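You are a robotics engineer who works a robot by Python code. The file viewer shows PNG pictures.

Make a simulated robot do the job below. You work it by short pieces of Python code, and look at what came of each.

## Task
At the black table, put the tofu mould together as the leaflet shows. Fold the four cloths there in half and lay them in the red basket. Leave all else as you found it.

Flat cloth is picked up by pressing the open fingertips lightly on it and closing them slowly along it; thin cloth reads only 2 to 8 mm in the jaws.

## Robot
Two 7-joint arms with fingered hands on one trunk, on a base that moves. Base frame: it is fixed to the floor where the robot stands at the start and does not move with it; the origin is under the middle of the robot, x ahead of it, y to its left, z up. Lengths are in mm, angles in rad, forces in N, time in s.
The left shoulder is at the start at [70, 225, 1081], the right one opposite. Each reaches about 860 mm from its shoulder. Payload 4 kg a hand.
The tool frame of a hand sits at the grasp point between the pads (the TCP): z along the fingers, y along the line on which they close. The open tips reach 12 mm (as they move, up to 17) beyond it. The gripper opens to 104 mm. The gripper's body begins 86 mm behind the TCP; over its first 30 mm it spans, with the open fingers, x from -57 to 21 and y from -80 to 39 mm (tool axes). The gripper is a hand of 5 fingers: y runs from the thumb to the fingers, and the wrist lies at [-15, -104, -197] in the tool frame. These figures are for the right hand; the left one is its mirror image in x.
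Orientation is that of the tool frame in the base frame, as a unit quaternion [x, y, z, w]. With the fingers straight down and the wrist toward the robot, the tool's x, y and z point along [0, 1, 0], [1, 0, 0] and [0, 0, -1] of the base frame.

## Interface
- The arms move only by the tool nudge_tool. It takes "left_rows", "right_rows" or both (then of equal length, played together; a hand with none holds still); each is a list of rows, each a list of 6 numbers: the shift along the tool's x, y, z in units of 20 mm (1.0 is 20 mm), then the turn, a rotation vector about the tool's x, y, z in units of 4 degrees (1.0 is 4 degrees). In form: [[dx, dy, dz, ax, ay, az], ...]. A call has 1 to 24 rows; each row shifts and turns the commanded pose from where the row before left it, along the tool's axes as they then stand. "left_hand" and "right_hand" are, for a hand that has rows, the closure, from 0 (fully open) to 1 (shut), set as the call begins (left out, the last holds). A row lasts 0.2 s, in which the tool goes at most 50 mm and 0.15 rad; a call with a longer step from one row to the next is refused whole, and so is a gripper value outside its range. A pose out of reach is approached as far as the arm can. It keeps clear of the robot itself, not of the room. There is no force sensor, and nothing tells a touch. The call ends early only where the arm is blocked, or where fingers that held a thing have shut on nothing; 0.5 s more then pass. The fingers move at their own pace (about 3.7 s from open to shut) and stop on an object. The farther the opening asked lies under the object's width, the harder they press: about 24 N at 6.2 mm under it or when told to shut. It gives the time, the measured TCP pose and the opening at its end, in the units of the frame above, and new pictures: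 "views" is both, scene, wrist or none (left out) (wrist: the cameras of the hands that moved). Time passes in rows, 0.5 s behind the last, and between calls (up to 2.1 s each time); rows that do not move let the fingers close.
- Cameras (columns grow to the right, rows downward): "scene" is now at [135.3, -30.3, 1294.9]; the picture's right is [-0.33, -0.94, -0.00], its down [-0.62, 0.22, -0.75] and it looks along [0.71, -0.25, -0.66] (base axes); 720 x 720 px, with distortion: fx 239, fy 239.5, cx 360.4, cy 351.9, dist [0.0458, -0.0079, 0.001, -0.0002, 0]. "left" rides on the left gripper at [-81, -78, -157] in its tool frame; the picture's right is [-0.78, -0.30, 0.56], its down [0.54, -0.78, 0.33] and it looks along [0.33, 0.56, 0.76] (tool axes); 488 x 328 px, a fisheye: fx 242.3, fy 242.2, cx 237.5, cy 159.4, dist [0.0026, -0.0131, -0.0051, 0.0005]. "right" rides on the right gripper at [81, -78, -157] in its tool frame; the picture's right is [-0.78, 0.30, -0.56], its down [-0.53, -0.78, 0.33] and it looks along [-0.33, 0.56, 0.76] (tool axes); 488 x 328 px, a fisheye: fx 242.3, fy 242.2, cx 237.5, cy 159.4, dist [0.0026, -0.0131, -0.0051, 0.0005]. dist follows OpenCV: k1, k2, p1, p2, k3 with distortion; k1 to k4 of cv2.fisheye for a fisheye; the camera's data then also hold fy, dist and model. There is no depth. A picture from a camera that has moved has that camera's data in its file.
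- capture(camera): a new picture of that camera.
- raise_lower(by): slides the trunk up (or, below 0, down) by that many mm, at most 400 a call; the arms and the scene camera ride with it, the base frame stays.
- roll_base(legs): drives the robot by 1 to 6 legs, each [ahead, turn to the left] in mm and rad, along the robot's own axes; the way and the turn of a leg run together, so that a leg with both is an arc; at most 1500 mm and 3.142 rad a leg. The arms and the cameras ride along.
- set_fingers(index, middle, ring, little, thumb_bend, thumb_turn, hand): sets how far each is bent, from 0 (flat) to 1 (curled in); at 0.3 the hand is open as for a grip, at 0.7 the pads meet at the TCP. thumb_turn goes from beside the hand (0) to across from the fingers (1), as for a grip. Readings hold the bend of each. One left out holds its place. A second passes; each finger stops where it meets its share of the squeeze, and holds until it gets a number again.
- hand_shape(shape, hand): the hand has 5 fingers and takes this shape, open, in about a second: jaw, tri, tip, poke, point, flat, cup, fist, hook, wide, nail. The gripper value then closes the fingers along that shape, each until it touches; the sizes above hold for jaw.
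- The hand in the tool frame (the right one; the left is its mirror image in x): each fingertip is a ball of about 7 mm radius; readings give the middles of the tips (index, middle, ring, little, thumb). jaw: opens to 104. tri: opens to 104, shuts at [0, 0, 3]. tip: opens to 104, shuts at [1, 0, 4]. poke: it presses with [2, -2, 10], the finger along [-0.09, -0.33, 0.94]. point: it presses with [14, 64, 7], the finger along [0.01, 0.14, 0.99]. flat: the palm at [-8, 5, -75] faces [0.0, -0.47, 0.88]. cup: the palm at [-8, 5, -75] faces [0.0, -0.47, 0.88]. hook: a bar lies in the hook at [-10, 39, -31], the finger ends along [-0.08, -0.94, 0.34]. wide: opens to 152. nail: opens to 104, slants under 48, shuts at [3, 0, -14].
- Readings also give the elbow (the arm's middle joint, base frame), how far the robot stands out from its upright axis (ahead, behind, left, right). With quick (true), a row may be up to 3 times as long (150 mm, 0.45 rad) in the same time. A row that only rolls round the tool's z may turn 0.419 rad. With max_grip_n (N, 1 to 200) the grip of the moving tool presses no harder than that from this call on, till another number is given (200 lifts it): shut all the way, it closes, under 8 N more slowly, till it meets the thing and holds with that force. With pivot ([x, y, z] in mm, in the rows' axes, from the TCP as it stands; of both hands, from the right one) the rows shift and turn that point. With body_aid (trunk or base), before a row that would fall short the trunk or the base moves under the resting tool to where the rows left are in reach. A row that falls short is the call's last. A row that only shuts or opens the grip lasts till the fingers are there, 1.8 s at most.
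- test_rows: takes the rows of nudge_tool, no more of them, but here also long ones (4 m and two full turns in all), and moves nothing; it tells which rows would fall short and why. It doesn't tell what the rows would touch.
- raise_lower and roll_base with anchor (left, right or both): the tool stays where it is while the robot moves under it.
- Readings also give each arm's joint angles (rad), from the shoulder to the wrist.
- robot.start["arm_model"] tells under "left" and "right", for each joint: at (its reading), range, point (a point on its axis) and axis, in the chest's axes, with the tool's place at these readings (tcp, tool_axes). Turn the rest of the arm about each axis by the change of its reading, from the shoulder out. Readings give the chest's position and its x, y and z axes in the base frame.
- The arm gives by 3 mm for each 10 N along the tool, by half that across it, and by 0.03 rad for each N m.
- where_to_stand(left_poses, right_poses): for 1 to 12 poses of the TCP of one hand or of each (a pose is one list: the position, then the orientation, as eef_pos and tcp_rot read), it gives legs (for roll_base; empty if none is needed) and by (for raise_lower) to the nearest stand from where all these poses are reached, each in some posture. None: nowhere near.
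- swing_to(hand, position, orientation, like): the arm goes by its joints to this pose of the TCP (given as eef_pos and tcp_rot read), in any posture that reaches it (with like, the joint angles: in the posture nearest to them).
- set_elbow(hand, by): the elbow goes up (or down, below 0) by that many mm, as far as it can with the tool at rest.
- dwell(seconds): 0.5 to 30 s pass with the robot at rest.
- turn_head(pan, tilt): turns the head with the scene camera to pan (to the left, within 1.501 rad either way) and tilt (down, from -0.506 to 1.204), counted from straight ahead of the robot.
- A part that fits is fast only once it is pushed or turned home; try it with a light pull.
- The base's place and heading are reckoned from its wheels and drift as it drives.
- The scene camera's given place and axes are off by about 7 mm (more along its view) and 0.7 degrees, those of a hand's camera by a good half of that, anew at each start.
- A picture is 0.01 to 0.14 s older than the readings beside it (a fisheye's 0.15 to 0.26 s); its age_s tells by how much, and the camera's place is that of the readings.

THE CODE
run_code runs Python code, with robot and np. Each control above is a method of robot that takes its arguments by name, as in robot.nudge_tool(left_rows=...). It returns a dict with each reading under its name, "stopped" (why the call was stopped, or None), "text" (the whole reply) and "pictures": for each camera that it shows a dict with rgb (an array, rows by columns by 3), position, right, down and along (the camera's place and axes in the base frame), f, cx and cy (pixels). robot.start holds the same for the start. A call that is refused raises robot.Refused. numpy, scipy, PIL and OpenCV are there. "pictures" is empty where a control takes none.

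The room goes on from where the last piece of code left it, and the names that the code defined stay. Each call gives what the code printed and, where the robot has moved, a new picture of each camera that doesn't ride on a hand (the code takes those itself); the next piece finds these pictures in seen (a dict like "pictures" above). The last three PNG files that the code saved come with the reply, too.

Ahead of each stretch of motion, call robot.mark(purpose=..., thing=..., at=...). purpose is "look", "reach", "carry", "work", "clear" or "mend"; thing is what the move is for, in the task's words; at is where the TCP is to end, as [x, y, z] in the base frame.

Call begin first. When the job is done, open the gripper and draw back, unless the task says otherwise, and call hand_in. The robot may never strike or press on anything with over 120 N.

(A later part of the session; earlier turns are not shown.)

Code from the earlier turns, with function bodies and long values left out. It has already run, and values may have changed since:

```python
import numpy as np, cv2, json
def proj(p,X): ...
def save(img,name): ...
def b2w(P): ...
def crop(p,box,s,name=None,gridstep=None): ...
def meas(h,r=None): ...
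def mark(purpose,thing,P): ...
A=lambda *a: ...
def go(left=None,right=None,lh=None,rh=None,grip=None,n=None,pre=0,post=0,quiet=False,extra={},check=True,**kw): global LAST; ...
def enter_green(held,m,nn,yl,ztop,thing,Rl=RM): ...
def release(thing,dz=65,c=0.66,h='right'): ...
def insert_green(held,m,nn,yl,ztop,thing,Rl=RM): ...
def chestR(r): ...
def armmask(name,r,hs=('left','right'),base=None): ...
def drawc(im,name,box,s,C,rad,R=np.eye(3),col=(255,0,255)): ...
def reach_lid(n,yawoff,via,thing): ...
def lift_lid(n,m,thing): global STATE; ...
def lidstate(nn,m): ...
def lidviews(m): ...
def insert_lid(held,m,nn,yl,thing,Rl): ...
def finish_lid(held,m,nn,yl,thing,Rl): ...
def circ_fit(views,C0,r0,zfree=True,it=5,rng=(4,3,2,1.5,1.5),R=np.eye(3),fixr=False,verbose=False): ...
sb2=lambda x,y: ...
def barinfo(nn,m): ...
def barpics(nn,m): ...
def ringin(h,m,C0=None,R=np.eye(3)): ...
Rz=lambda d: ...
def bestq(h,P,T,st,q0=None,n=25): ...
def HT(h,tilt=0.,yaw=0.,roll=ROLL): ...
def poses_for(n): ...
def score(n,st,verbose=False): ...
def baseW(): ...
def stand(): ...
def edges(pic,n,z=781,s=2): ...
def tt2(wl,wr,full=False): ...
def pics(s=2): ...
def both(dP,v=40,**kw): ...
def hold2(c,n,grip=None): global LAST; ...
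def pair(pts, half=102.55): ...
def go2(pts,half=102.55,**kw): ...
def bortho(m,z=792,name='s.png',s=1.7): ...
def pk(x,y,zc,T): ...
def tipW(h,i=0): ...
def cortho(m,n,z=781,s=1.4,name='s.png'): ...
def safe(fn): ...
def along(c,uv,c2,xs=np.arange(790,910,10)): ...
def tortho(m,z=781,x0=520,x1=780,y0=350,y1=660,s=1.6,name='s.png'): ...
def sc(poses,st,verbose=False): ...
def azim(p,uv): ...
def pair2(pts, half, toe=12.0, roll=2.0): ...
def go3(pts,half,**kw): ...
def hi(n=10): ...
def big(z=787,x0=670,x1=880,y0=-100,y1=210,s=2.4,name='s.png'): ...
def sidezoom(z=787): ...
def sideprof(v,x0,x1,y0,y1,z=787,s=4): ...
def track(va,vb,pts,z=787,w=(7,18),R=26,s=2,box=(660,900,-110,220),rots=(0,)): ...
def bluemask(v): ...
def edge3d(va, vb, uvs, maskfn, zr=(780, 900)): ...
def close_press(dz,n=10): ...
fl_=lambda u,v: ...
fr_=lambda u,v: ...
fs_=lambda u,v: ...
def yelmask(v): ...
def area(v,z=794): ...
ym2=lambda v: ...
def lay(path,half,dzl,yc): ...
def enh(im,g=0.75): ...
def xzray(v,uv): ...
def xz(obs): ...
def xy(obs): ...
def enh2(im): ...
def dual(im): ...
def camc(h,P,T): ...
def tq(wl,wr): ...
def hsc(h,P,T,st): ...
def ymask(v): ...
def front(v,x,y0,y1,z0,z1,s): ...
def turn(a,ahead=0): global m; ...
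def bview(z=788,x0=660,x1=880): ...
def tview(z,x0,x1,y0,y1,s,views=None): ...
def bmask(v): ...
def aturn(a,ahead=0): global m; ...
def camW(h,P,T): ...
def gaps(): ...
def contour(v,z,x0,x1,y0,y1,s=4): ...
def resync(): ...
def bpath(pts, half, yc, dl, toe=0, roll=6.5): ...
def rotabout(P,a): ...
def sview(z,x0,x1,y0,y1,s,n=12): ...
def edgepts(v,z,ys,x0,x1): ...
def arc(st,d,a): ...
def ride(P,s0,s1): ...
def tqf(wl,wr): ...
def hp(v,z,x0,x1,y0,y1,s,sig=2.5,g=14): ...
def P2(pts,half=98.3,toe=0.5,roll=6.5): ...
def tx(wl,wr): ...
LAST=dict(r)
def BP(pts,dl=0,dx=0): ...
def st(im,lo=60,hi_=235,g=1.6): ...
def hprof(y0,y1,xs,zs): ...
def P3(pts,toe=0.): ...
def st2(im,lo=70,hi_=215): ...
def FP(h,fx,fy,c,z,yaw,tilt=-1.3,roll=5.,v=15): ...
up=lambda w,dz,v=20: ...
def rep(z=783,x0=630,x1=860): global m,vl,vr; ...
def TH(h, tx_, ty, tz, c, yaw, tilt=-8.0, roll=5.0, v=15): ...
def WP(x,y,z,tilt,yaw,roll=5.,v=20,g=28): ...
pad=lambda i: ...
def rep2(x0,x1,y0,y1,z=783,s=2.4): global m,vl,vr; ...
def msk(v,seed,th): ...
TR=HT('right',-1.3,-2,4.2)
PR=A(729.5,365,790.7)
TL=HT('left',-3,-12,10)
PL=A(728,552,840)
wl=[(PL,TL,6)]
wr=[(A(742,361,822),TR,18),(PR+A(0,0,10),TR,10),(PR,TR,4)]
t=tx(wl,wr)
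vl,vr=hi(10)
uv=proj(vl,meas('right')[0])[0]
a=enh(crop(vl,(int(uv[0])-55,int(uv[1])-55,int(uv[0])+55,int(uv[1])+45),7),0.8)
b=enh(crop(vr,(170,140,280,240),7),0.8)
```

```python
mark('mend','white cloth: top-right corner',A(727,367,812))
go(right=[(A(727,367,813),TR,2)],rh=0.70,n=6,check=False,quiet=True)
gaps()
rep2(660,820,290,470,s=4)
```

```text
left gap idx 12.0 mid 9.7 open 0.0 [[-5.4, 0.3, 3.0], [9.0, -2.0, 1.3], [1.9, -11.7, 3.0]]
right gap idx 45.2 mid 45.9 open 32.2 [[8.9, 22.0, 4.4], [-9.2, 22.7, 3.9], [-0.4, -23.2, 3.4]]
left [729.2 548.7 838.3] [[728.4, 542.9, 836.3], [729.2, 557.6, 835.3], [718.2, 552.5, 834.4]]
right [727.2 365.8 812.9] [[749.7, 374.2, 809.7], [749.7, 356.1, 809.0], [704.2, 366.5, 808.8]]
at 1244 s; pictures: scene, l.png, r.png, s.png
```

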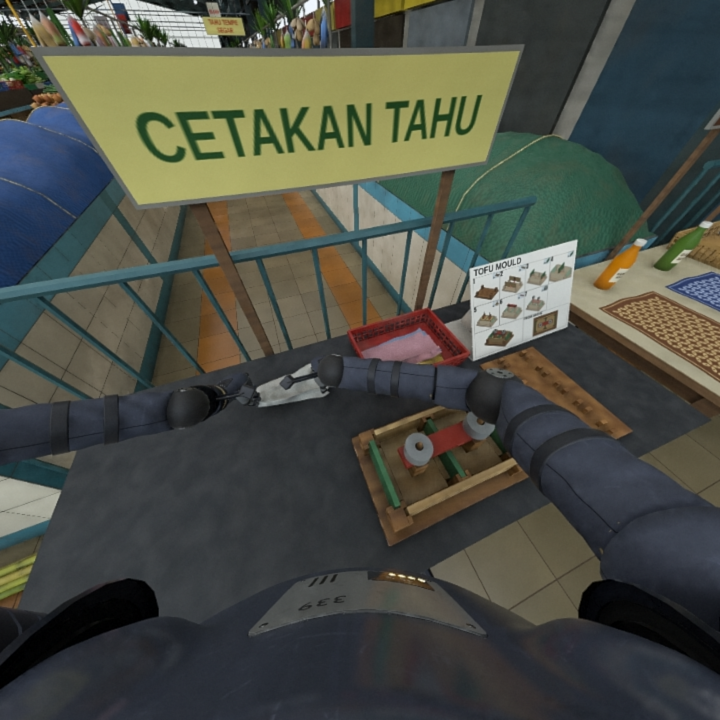

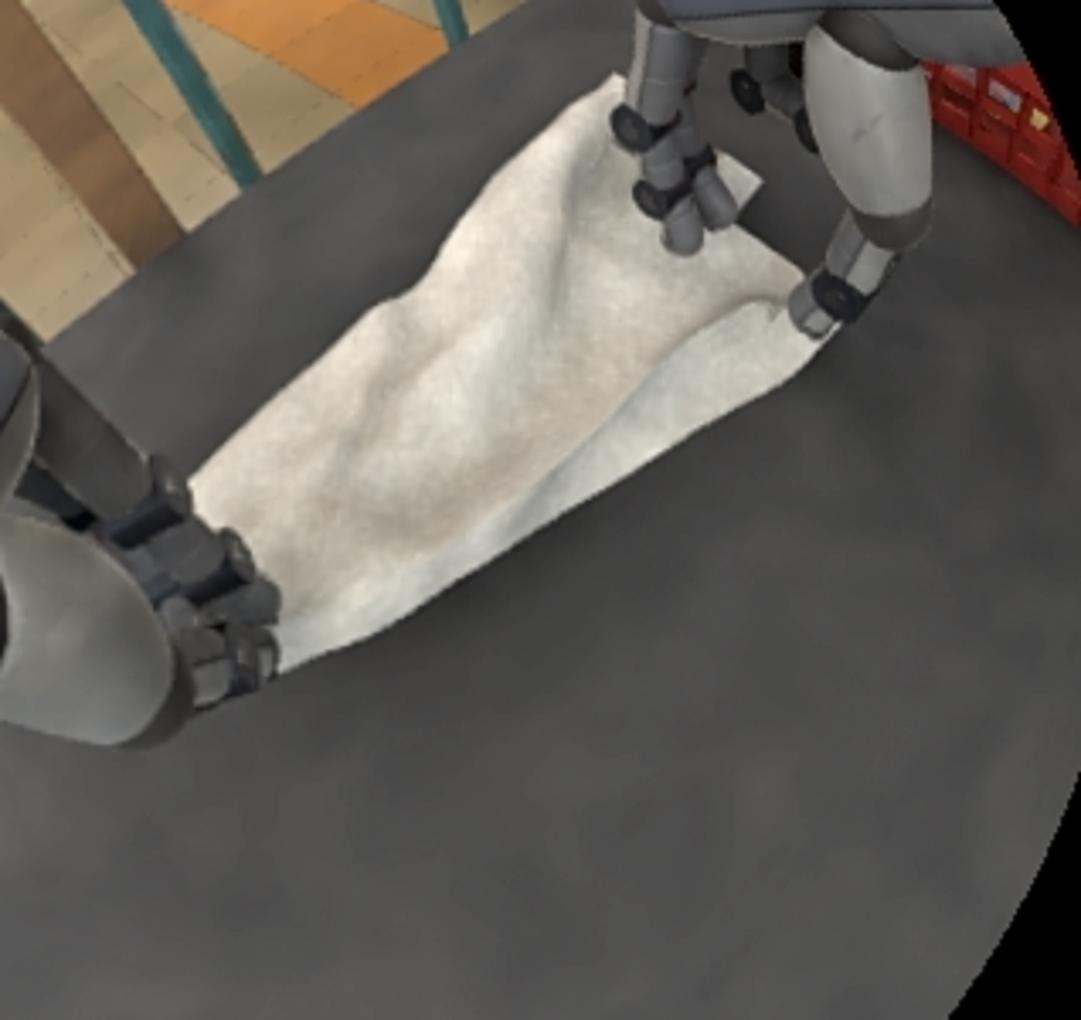

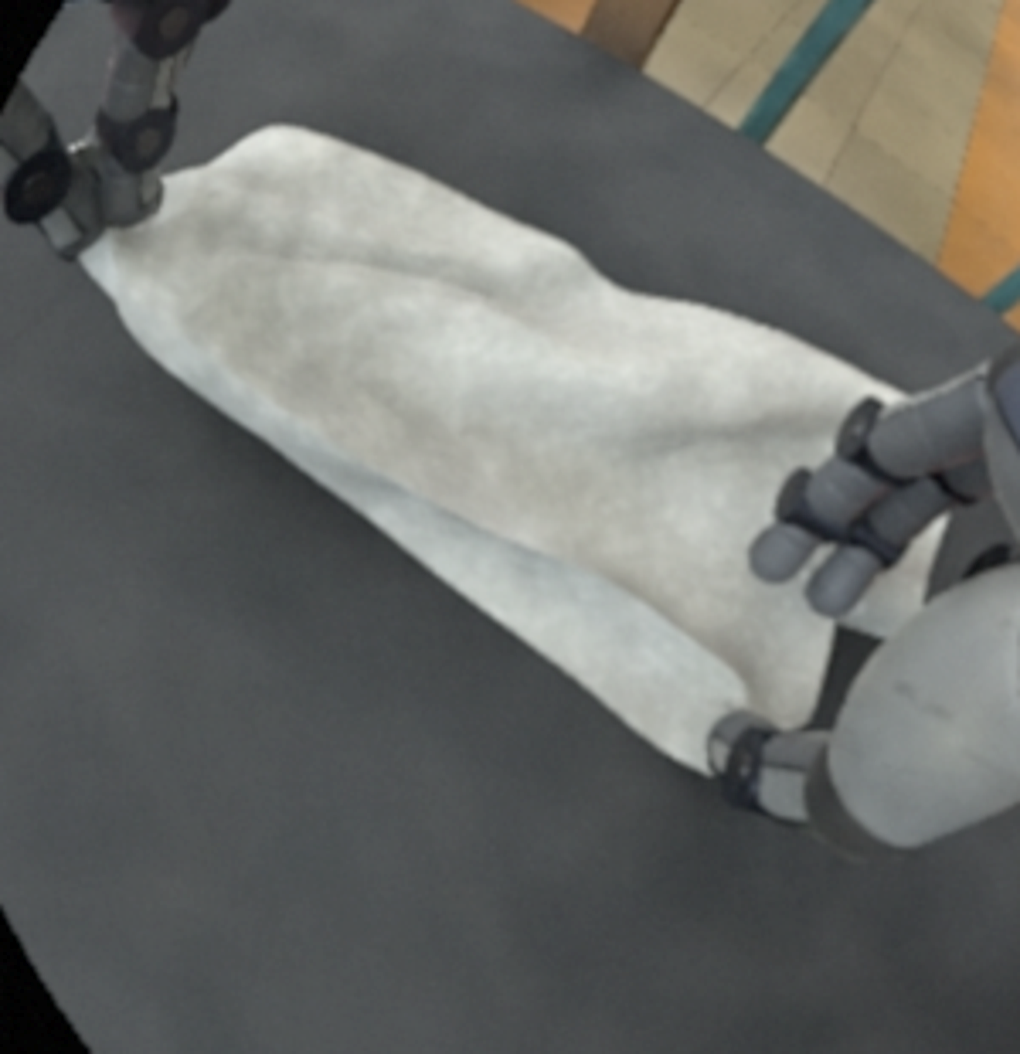

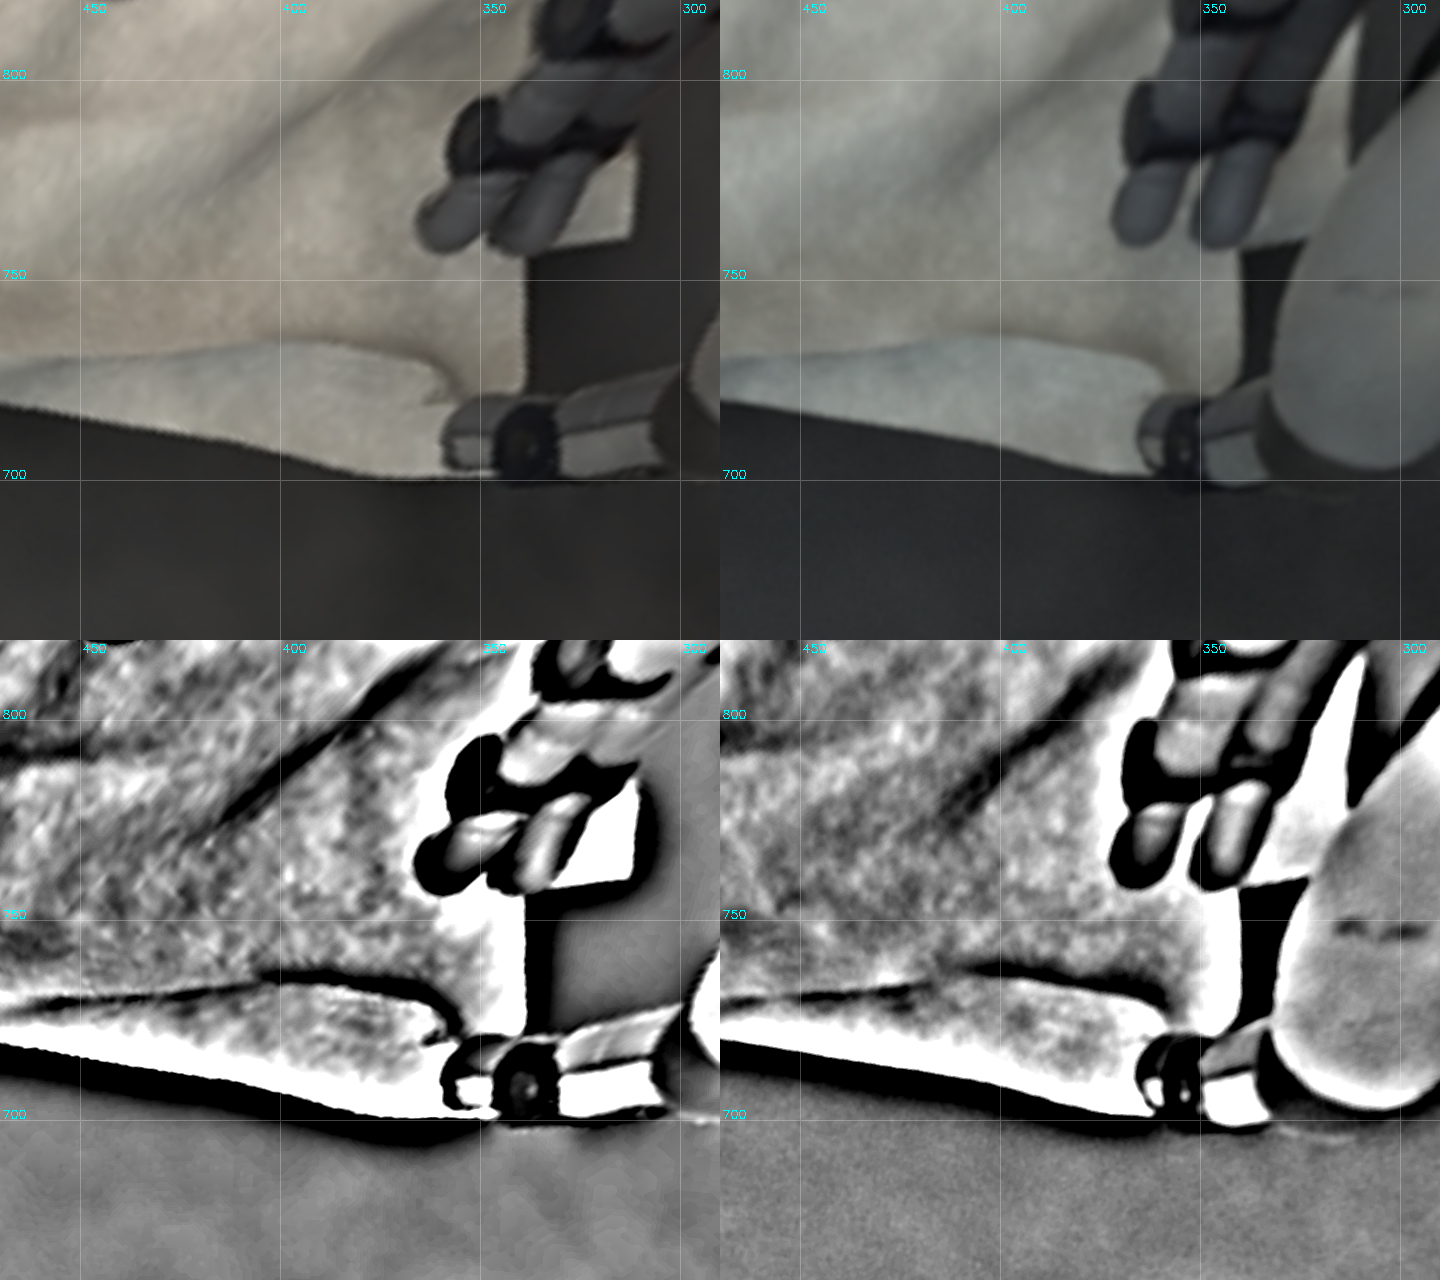

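```python
vl,vr=hi(24)
uv=proj(vl,A(722,380,790))[0]; print(uv)
bl=(int(uv[0])-60,int(uv[1])-45,int(uv[0])+50,int(uv[1])+55)
save(enh(crop(vl,bl,10,gridstep=10),0.7),'l.png')
uv=proj(vr,A(722,380,790))[0]; print(uv)
br=(int(uv[0])-70,int(uv[1])-55,int(uv[0])+60,int(uv[1])+45)
save(enh(crop(vr,br,9,gridstep=10),0.7),'r.png')
vs,img=sview(783,660,820,290,560,4.0,n=16); save(enh(img,0.9),'s.png'); print(bl,br)
```

```text
[386.3 116.8]
[201.  205.8]
(326, 71, 436, 171) (131, 150, 261, 250)
at 1244 s; pictures: l.png, r.png, s.png
```

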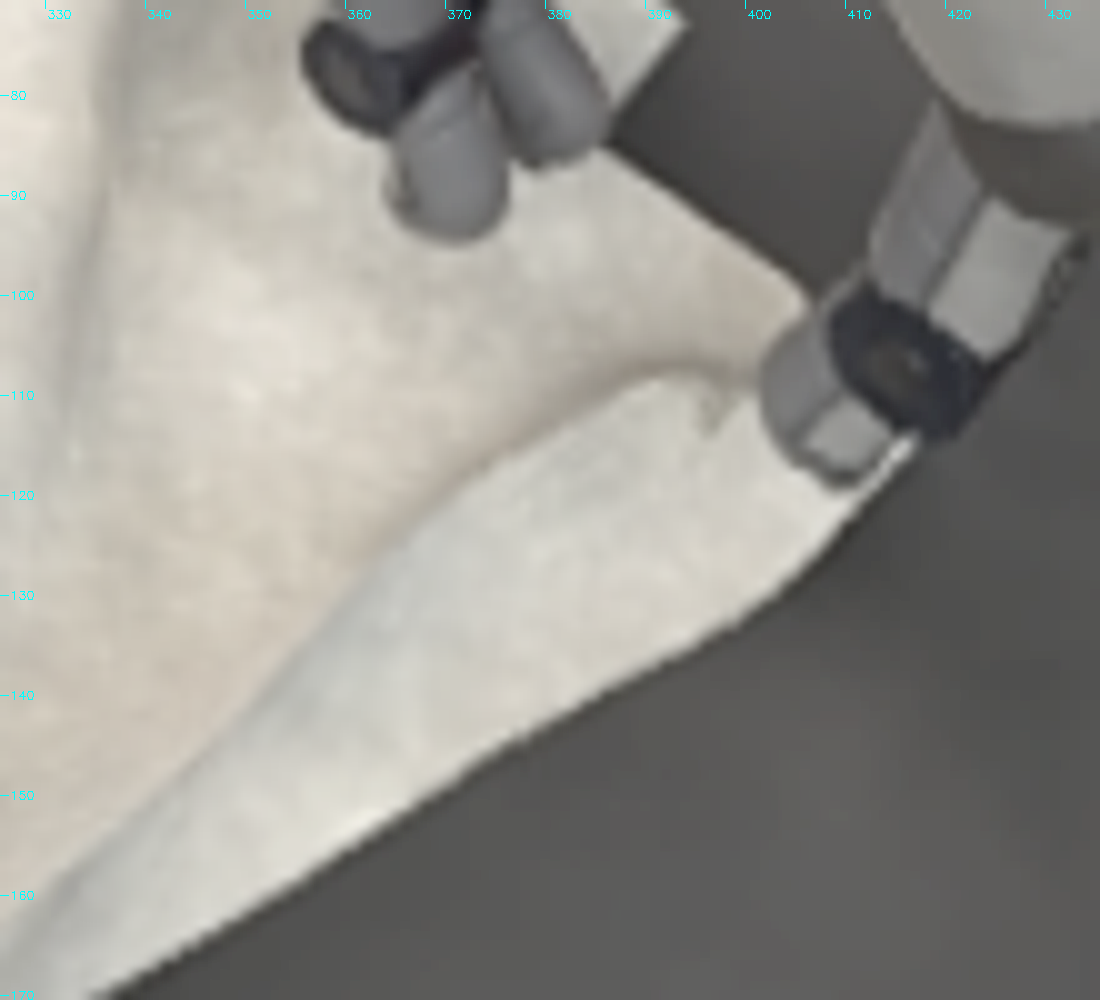

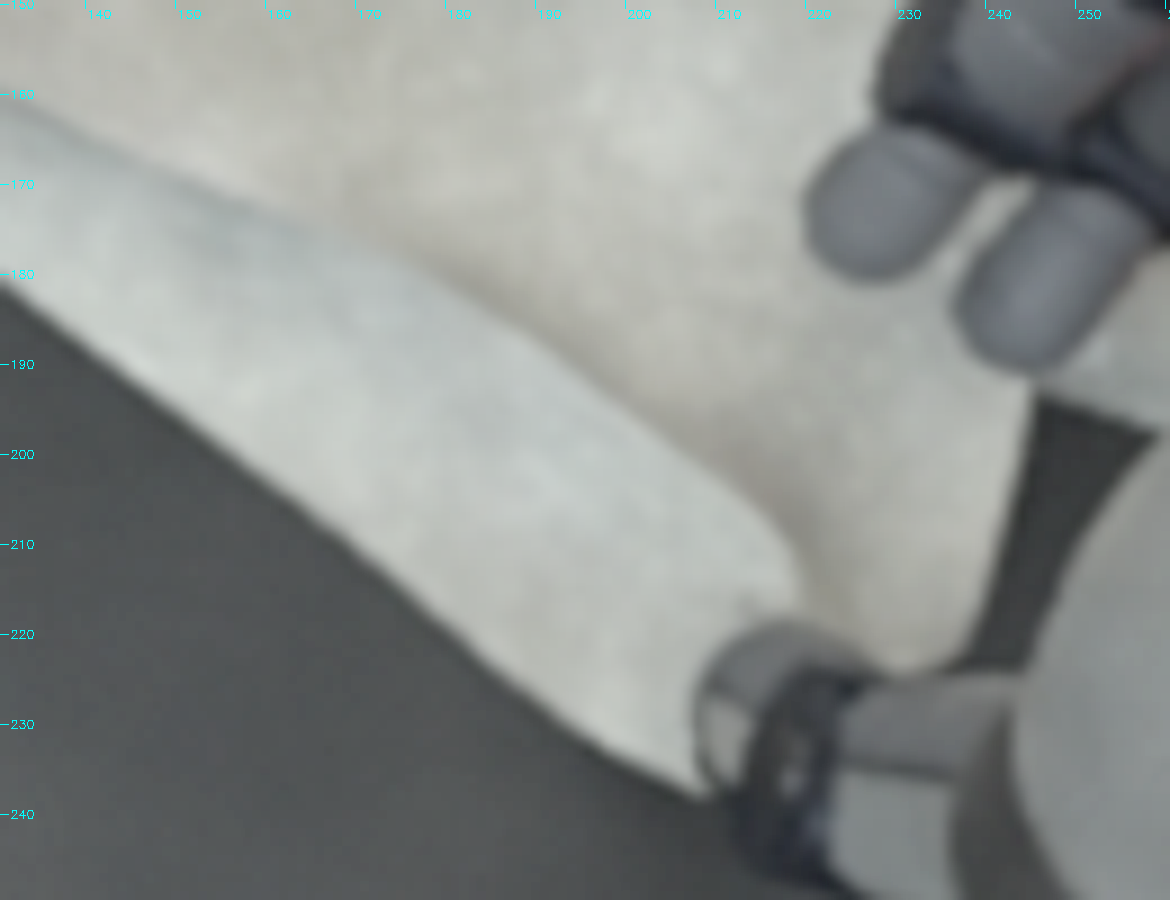

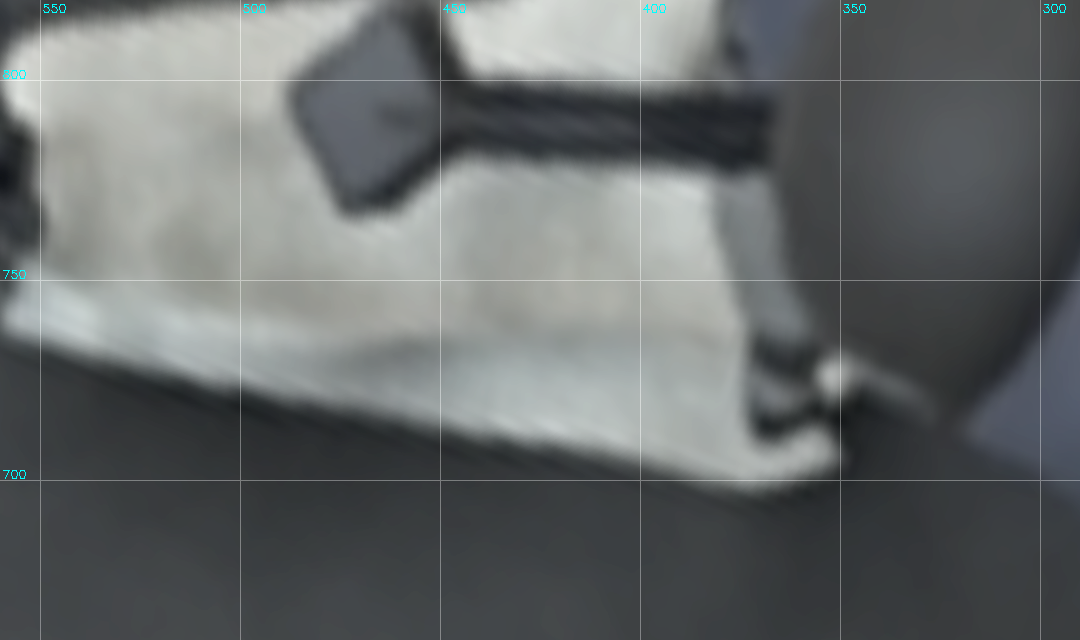

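```python
TR=HT('right',-1.3,-5,4.2); PR=A(714,375,791.0)
mark('mend','white cloth: top-right corner',PR)
go(right=[(A(716,374,811),TR,4),(PR+A(0,0,8),TR,6),(PR,TR,4)],rh=0.56,post=1,quiet=True)
print([tipW('right',i).round(1) for i in (0,1,4)])
rep2(660,820,290,470,s=4)
```

```text
[array([744.2, 380.8, 789.4]), array([742.9, 362.6, 788.6]), array([684. , 378.3, 787.8])]
left [729.1 548.9 838.4] [[728.3, 543.1, 836.4], [729.1, 557.7, 835.4], [718.2, 552.6, 834.5]]
right [714.3 374.  791.9] [[744.2, 380.8, 789.4], [742.9, 362.6, 788.6], [684.0, 378.3, 787.8]]
at 1246 s; pictures: scene, l.png, r.png, s.png
```

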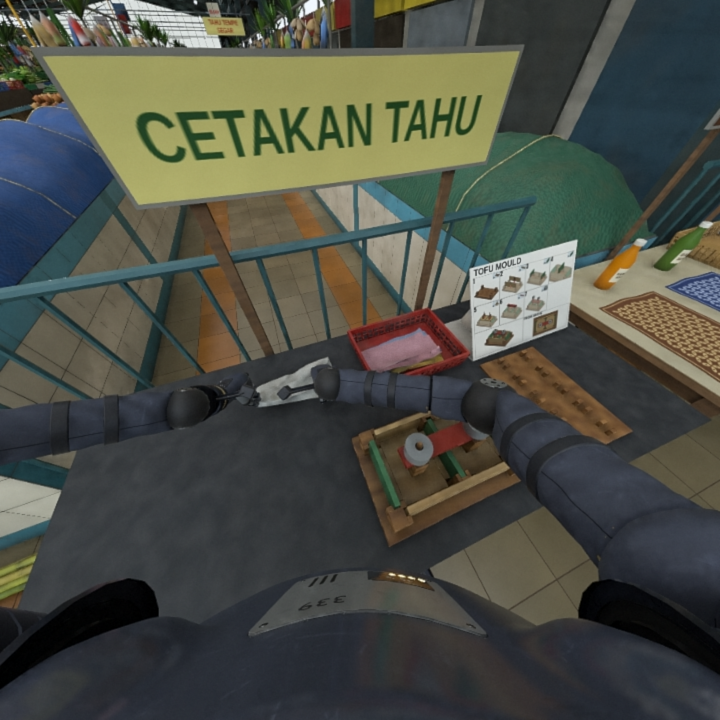

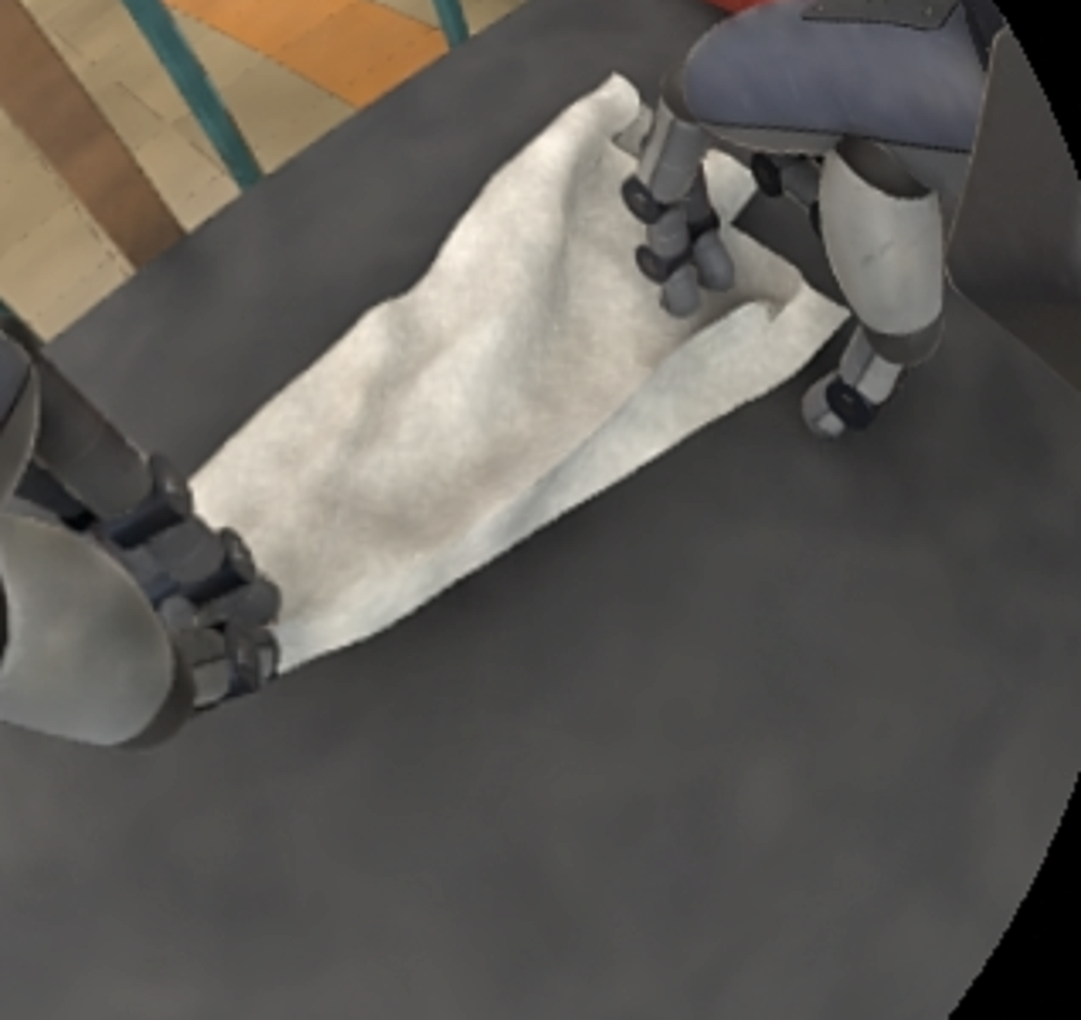

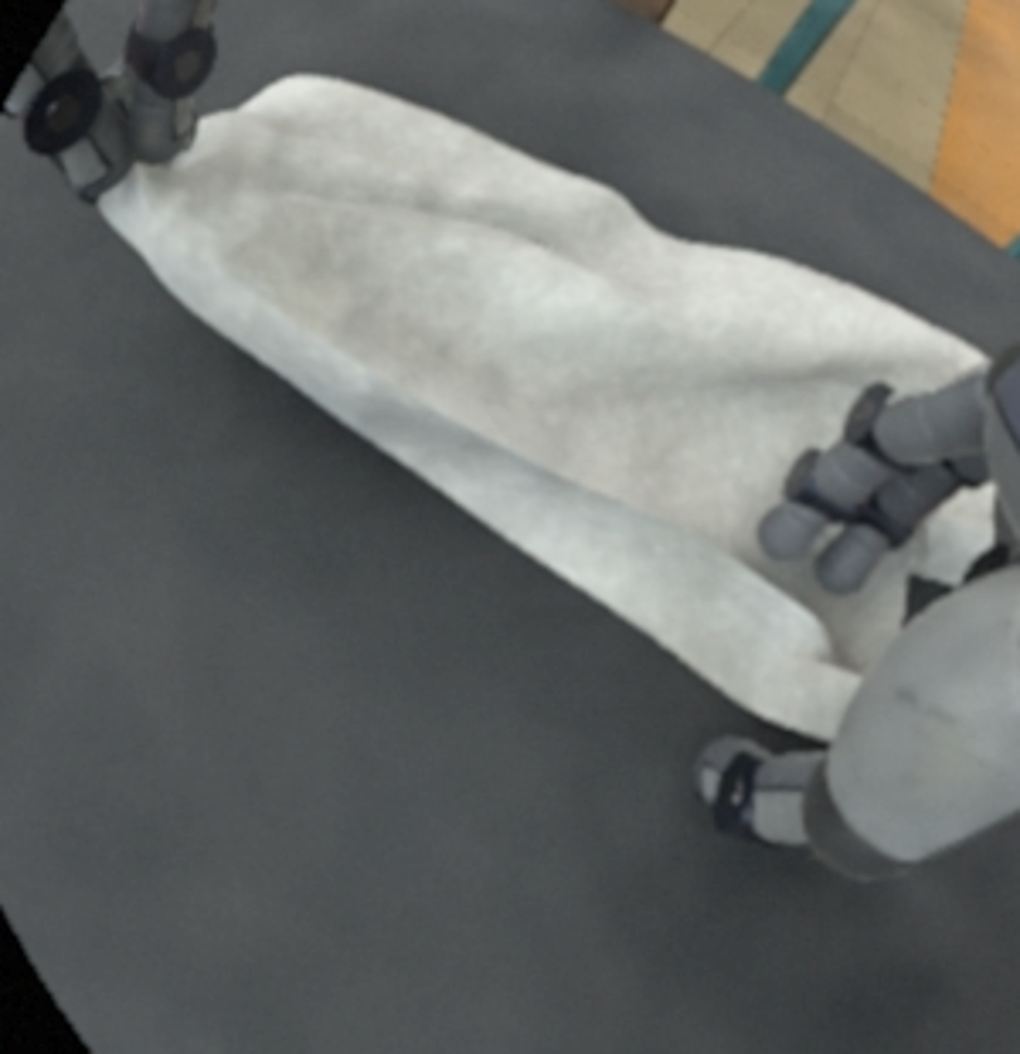

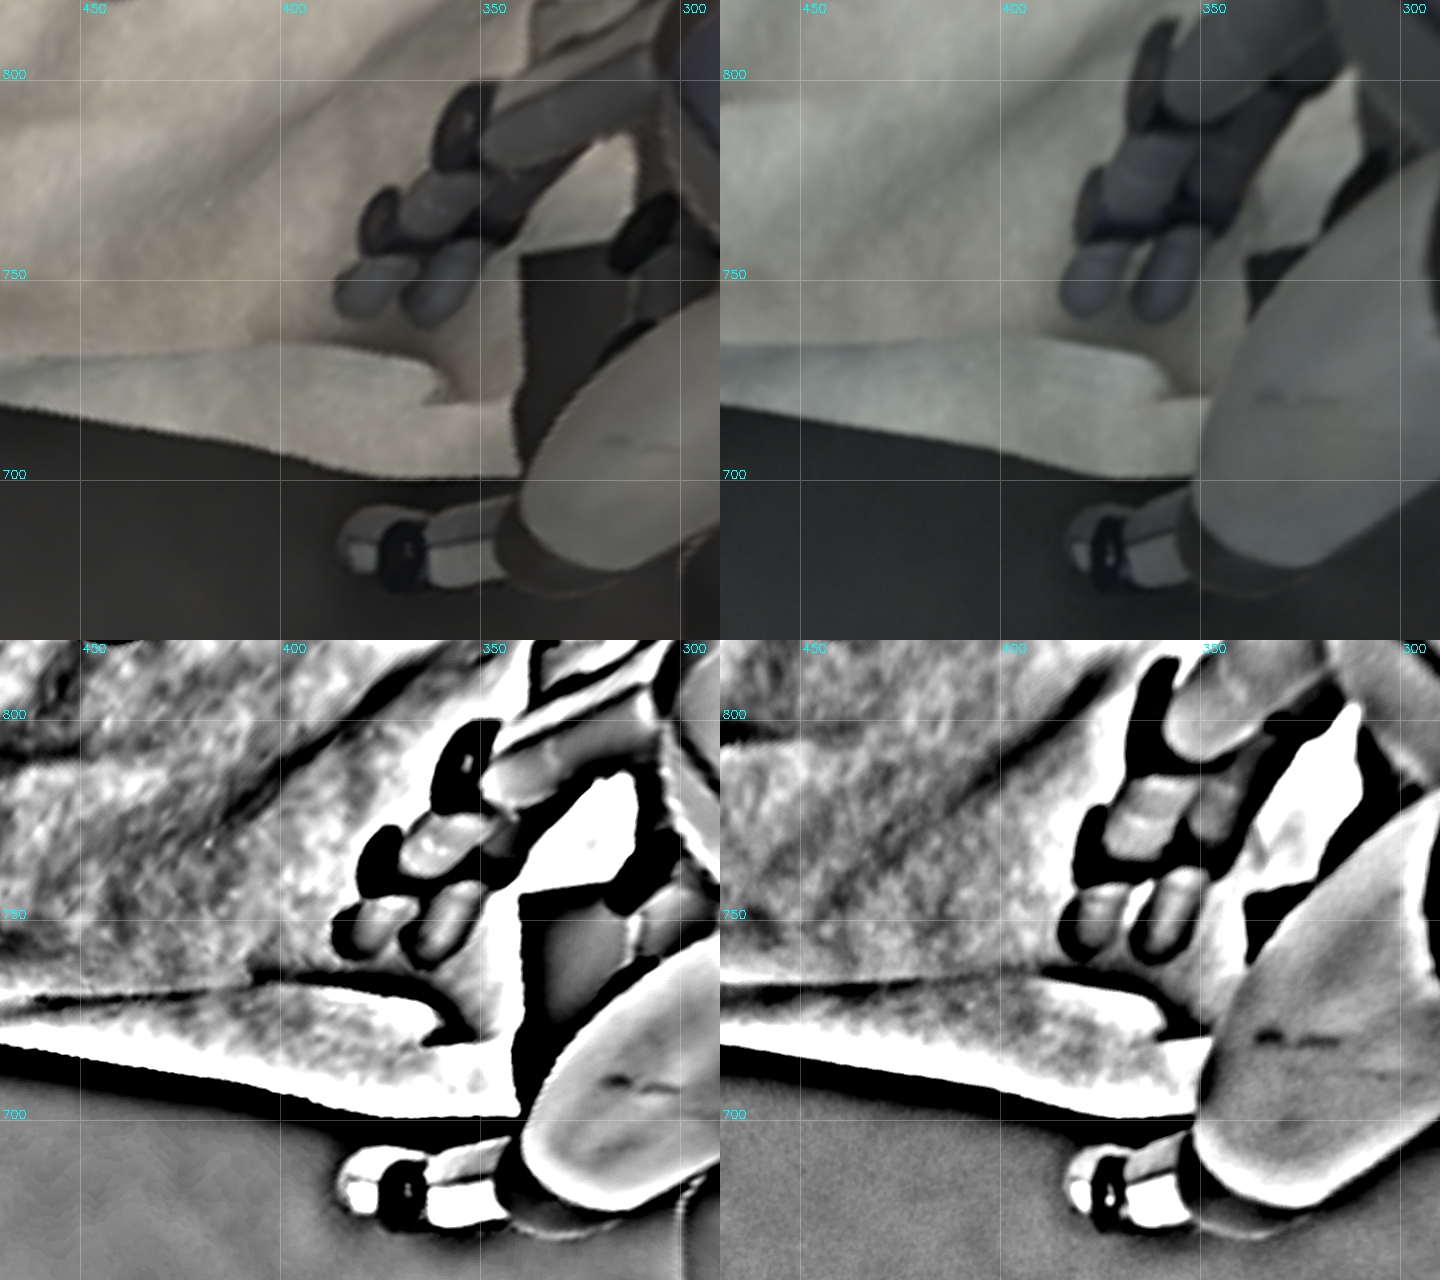

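```python
mark('mend','white cloth: top-right corner',PR)
go(right=[(PR+A(0,0,-0.3),TR,5)],rh=1.0,post=10,check=False,quiet=True)
gaps()
go(right=[(PR+A(0,0,14),TR,6),(PR+A(4,0,40),HT('right',-3,-3,7),10)],post=1,quiet=True)
gaps()
rep2(660,820,290,470,z=815,s=4)
```

```text
left gap idx 12.0 mid 9.7 open 0.0 [[-5.4, 0.3, 3.0], [9.0, -2.0, 1.3], [1.9, -11.7, 3.0]]
right gap idx 10.1 mid 15.5 open 0.0 [[8.8, 1.2, 4.2], [-9.6, 6.6, 2.9], [-1.3, -8.9, 3.5]]
left gap idx 12.0 mid 9.7 open 0.0 [[-5.4, 0.3, 3.0], [9.0, -2.0, 1.3], [1.9, -11.7, 3.0]]
right gap idx 7.5 mid 12.8 open 0.0 [[8.6, -0.6, 3.1], [-8.7, 4.7, 3.4], [-2.5, -8.1, 3.2]]
left [729.2 548.7 838.4] [[728.4, 542.9, 836.4], [729.2, 557.6, 835.4], [718.2, 552.5, 834.5]]
right [717.9 373.9 830.7] [[717.9, 382.9, 828.6], [722.5, 365.5, 826.6], [710.0, 372.2, 826.8]]
at 1253 s; pictures: scene, l.png, r.png, s.png
```

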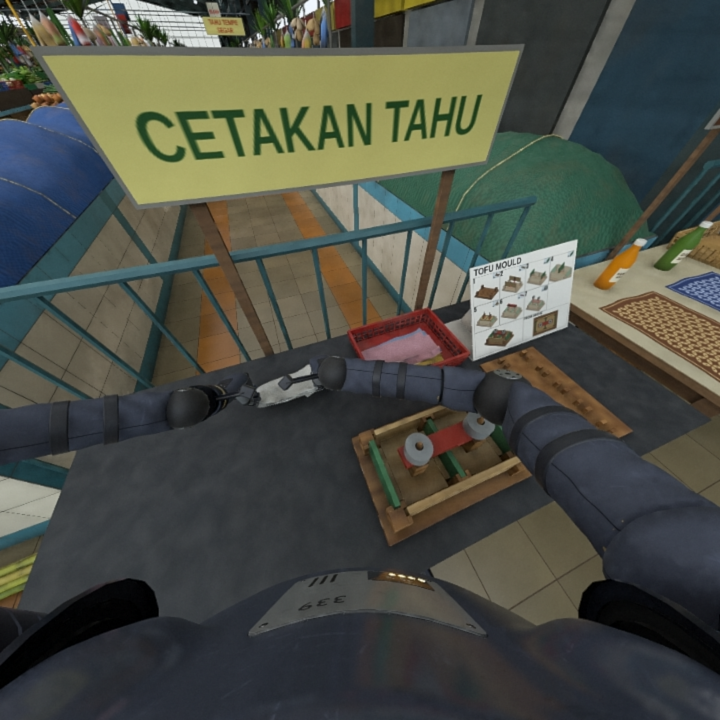

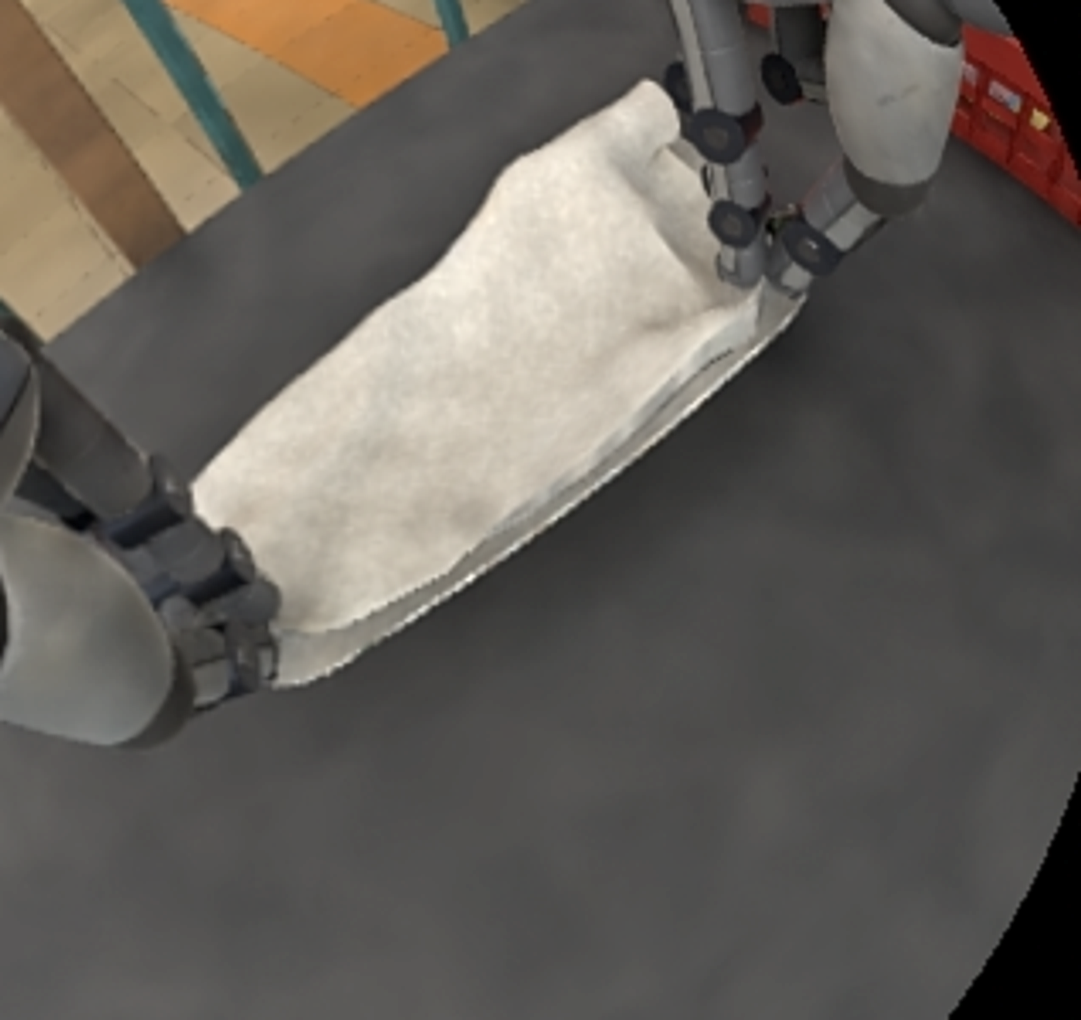

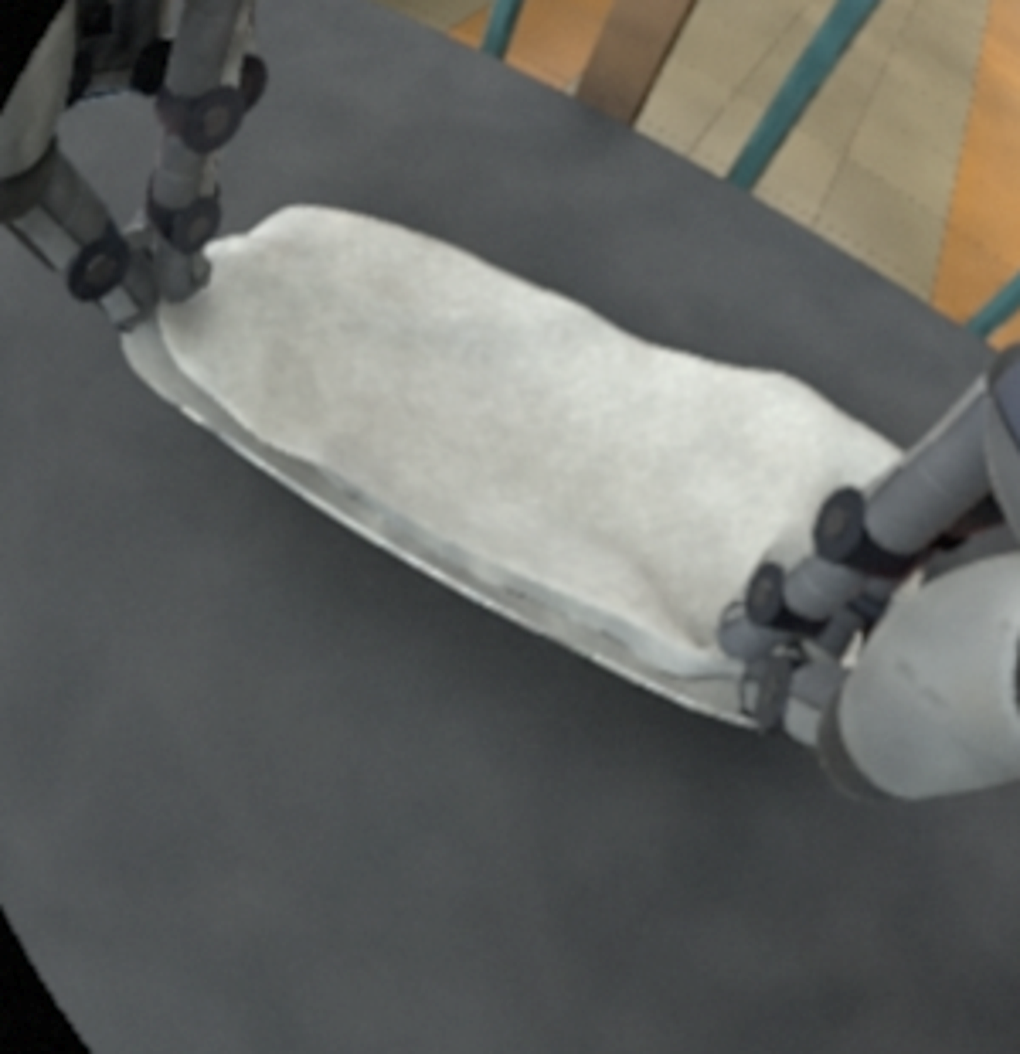

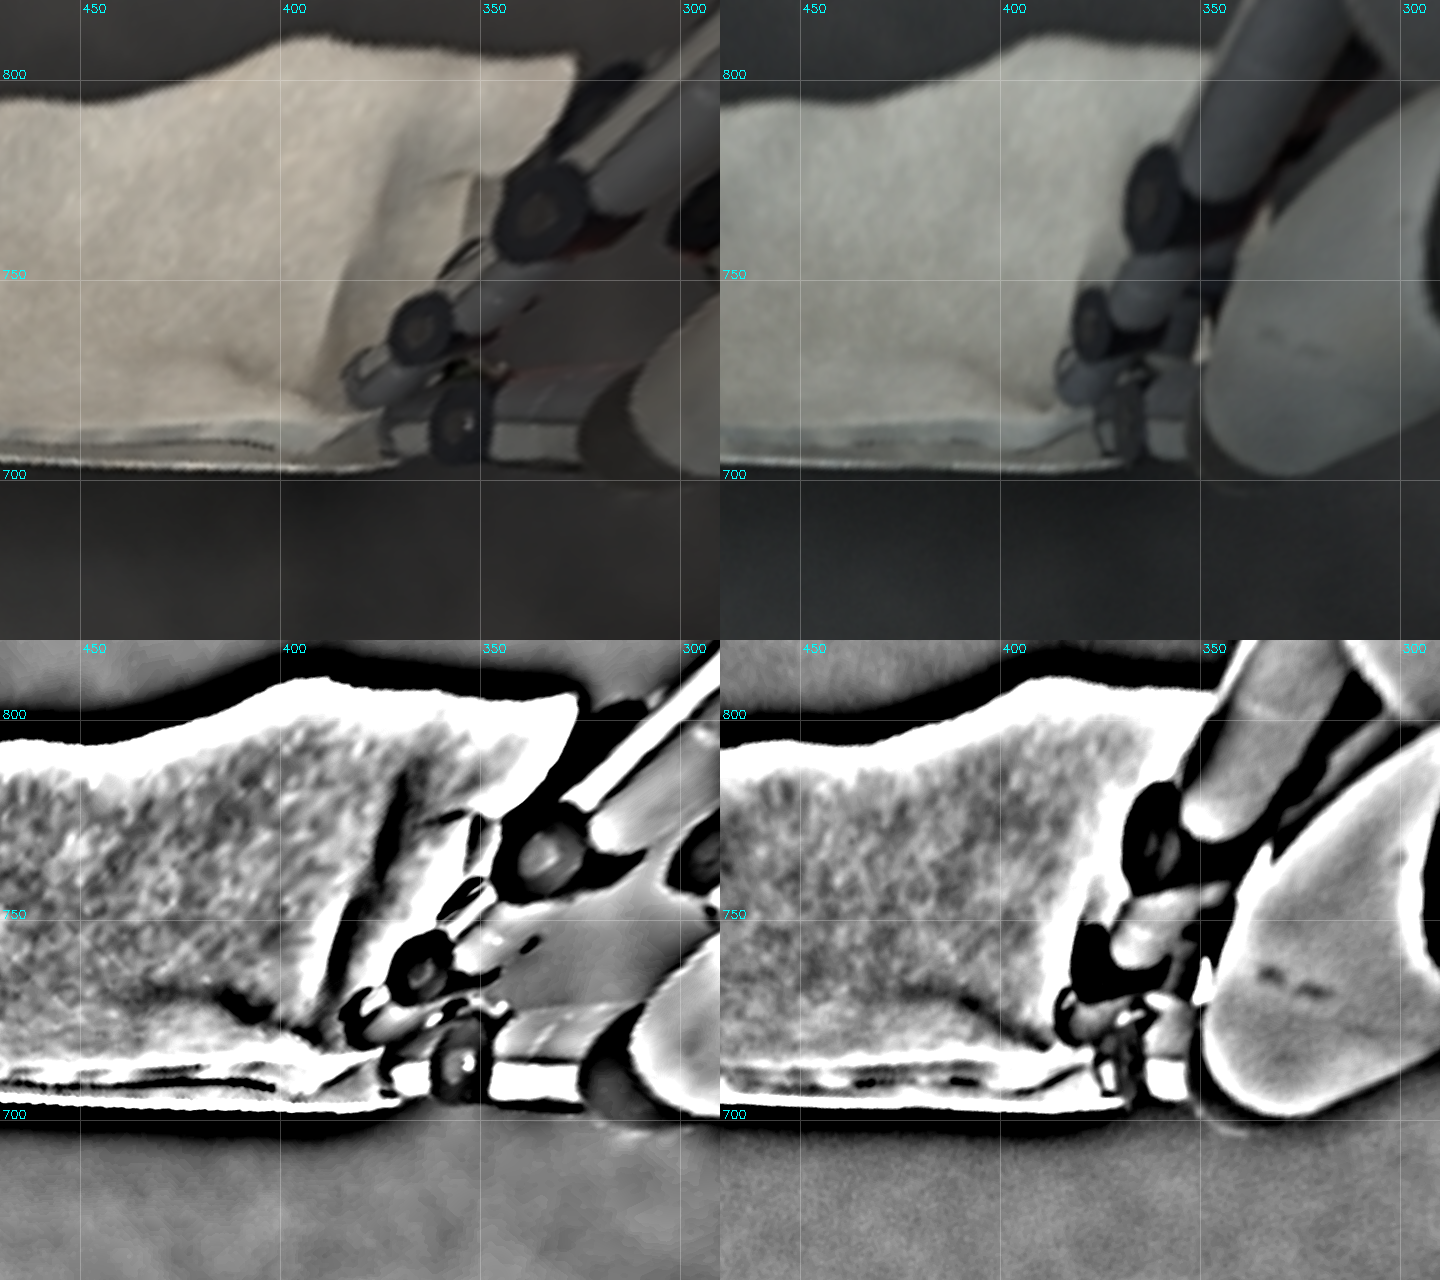

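```python
wl,wr=P3([(730,461,870,-7,-4,89,9,18),(755,455,960,-18,-6,90,9,28),(775,440,1040,-30,-7,90,9,28),(780,425,1095,-38,-8,90,9,22)],toe=2)
for a,b in zip(wl,wr): print(np.linalg.norm(camW('left',a[0],a[1])-camW('right',b[0],b[1])).round(1),a[0].round(),b[0].round())
t=tx(wl,wr); print(t)
```

```text
74.0 [736. 550. 870.] [724. 372. 870.]
78.0 [764. 545. 960.] [746. 365. 960.]
79.8 [ 786.  529. 1040.] [ 764.  351. 1040.]
80.7 [ 793.  514. 1095.] [ 767.  336. 1095.]
exact N=13 every row is in reach
at 1253 s; pictures: scene
```

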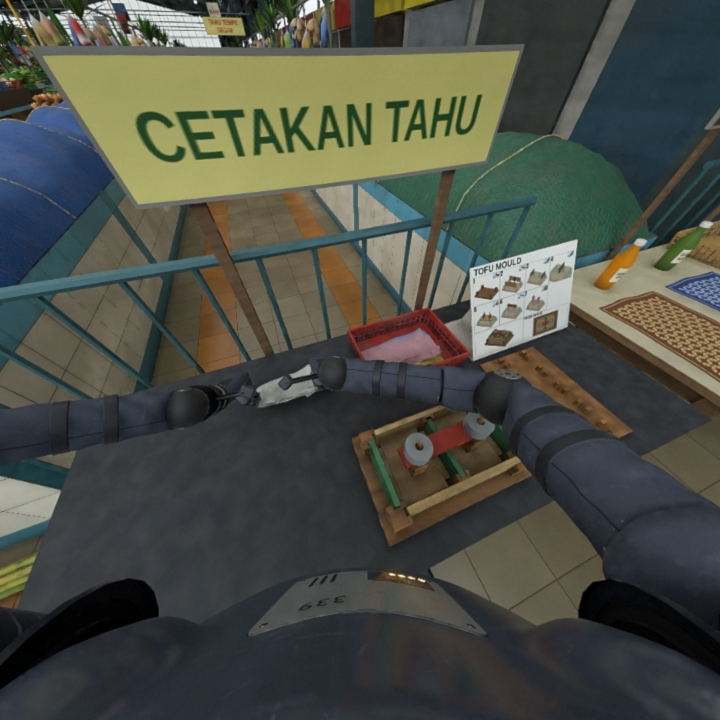

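```python
mark('carry','white cloth by its hem',wr[-1][0])
go(left=wl,right=wr,post=4,quiet=True)
gaps()
for h in ('left','right'): print(h,meas(h)[0].round(1))
m=pics(); vl,vr=hi(8); vs,img=sview(783,660,900,270,640,2.0,n=12)
save(np.hstack([front(v,778,270,580,770,1130,1.8) for v in (vl,vs,vr)]),'s.png')
```

```text
left gap idx 11.0 mid 7.7 open 0.0 [[-4.9, -0.1, 3.2], [9.2, -3.4, 1.2], [2.2, -11.1, 4.2]]
right gap idx 7.8 mid 12.8 open 0.0 [[8.6, -0.3, 2.9], [-8.7, 4.7, 3.4], [-2.5, -8.1, 3.2]]
left [ 793.2  512.8 1093.7]
right [ 766.2  335.4 1094.8]
at 1259 s; pictures: scene, l.png, r.png, s.png
```

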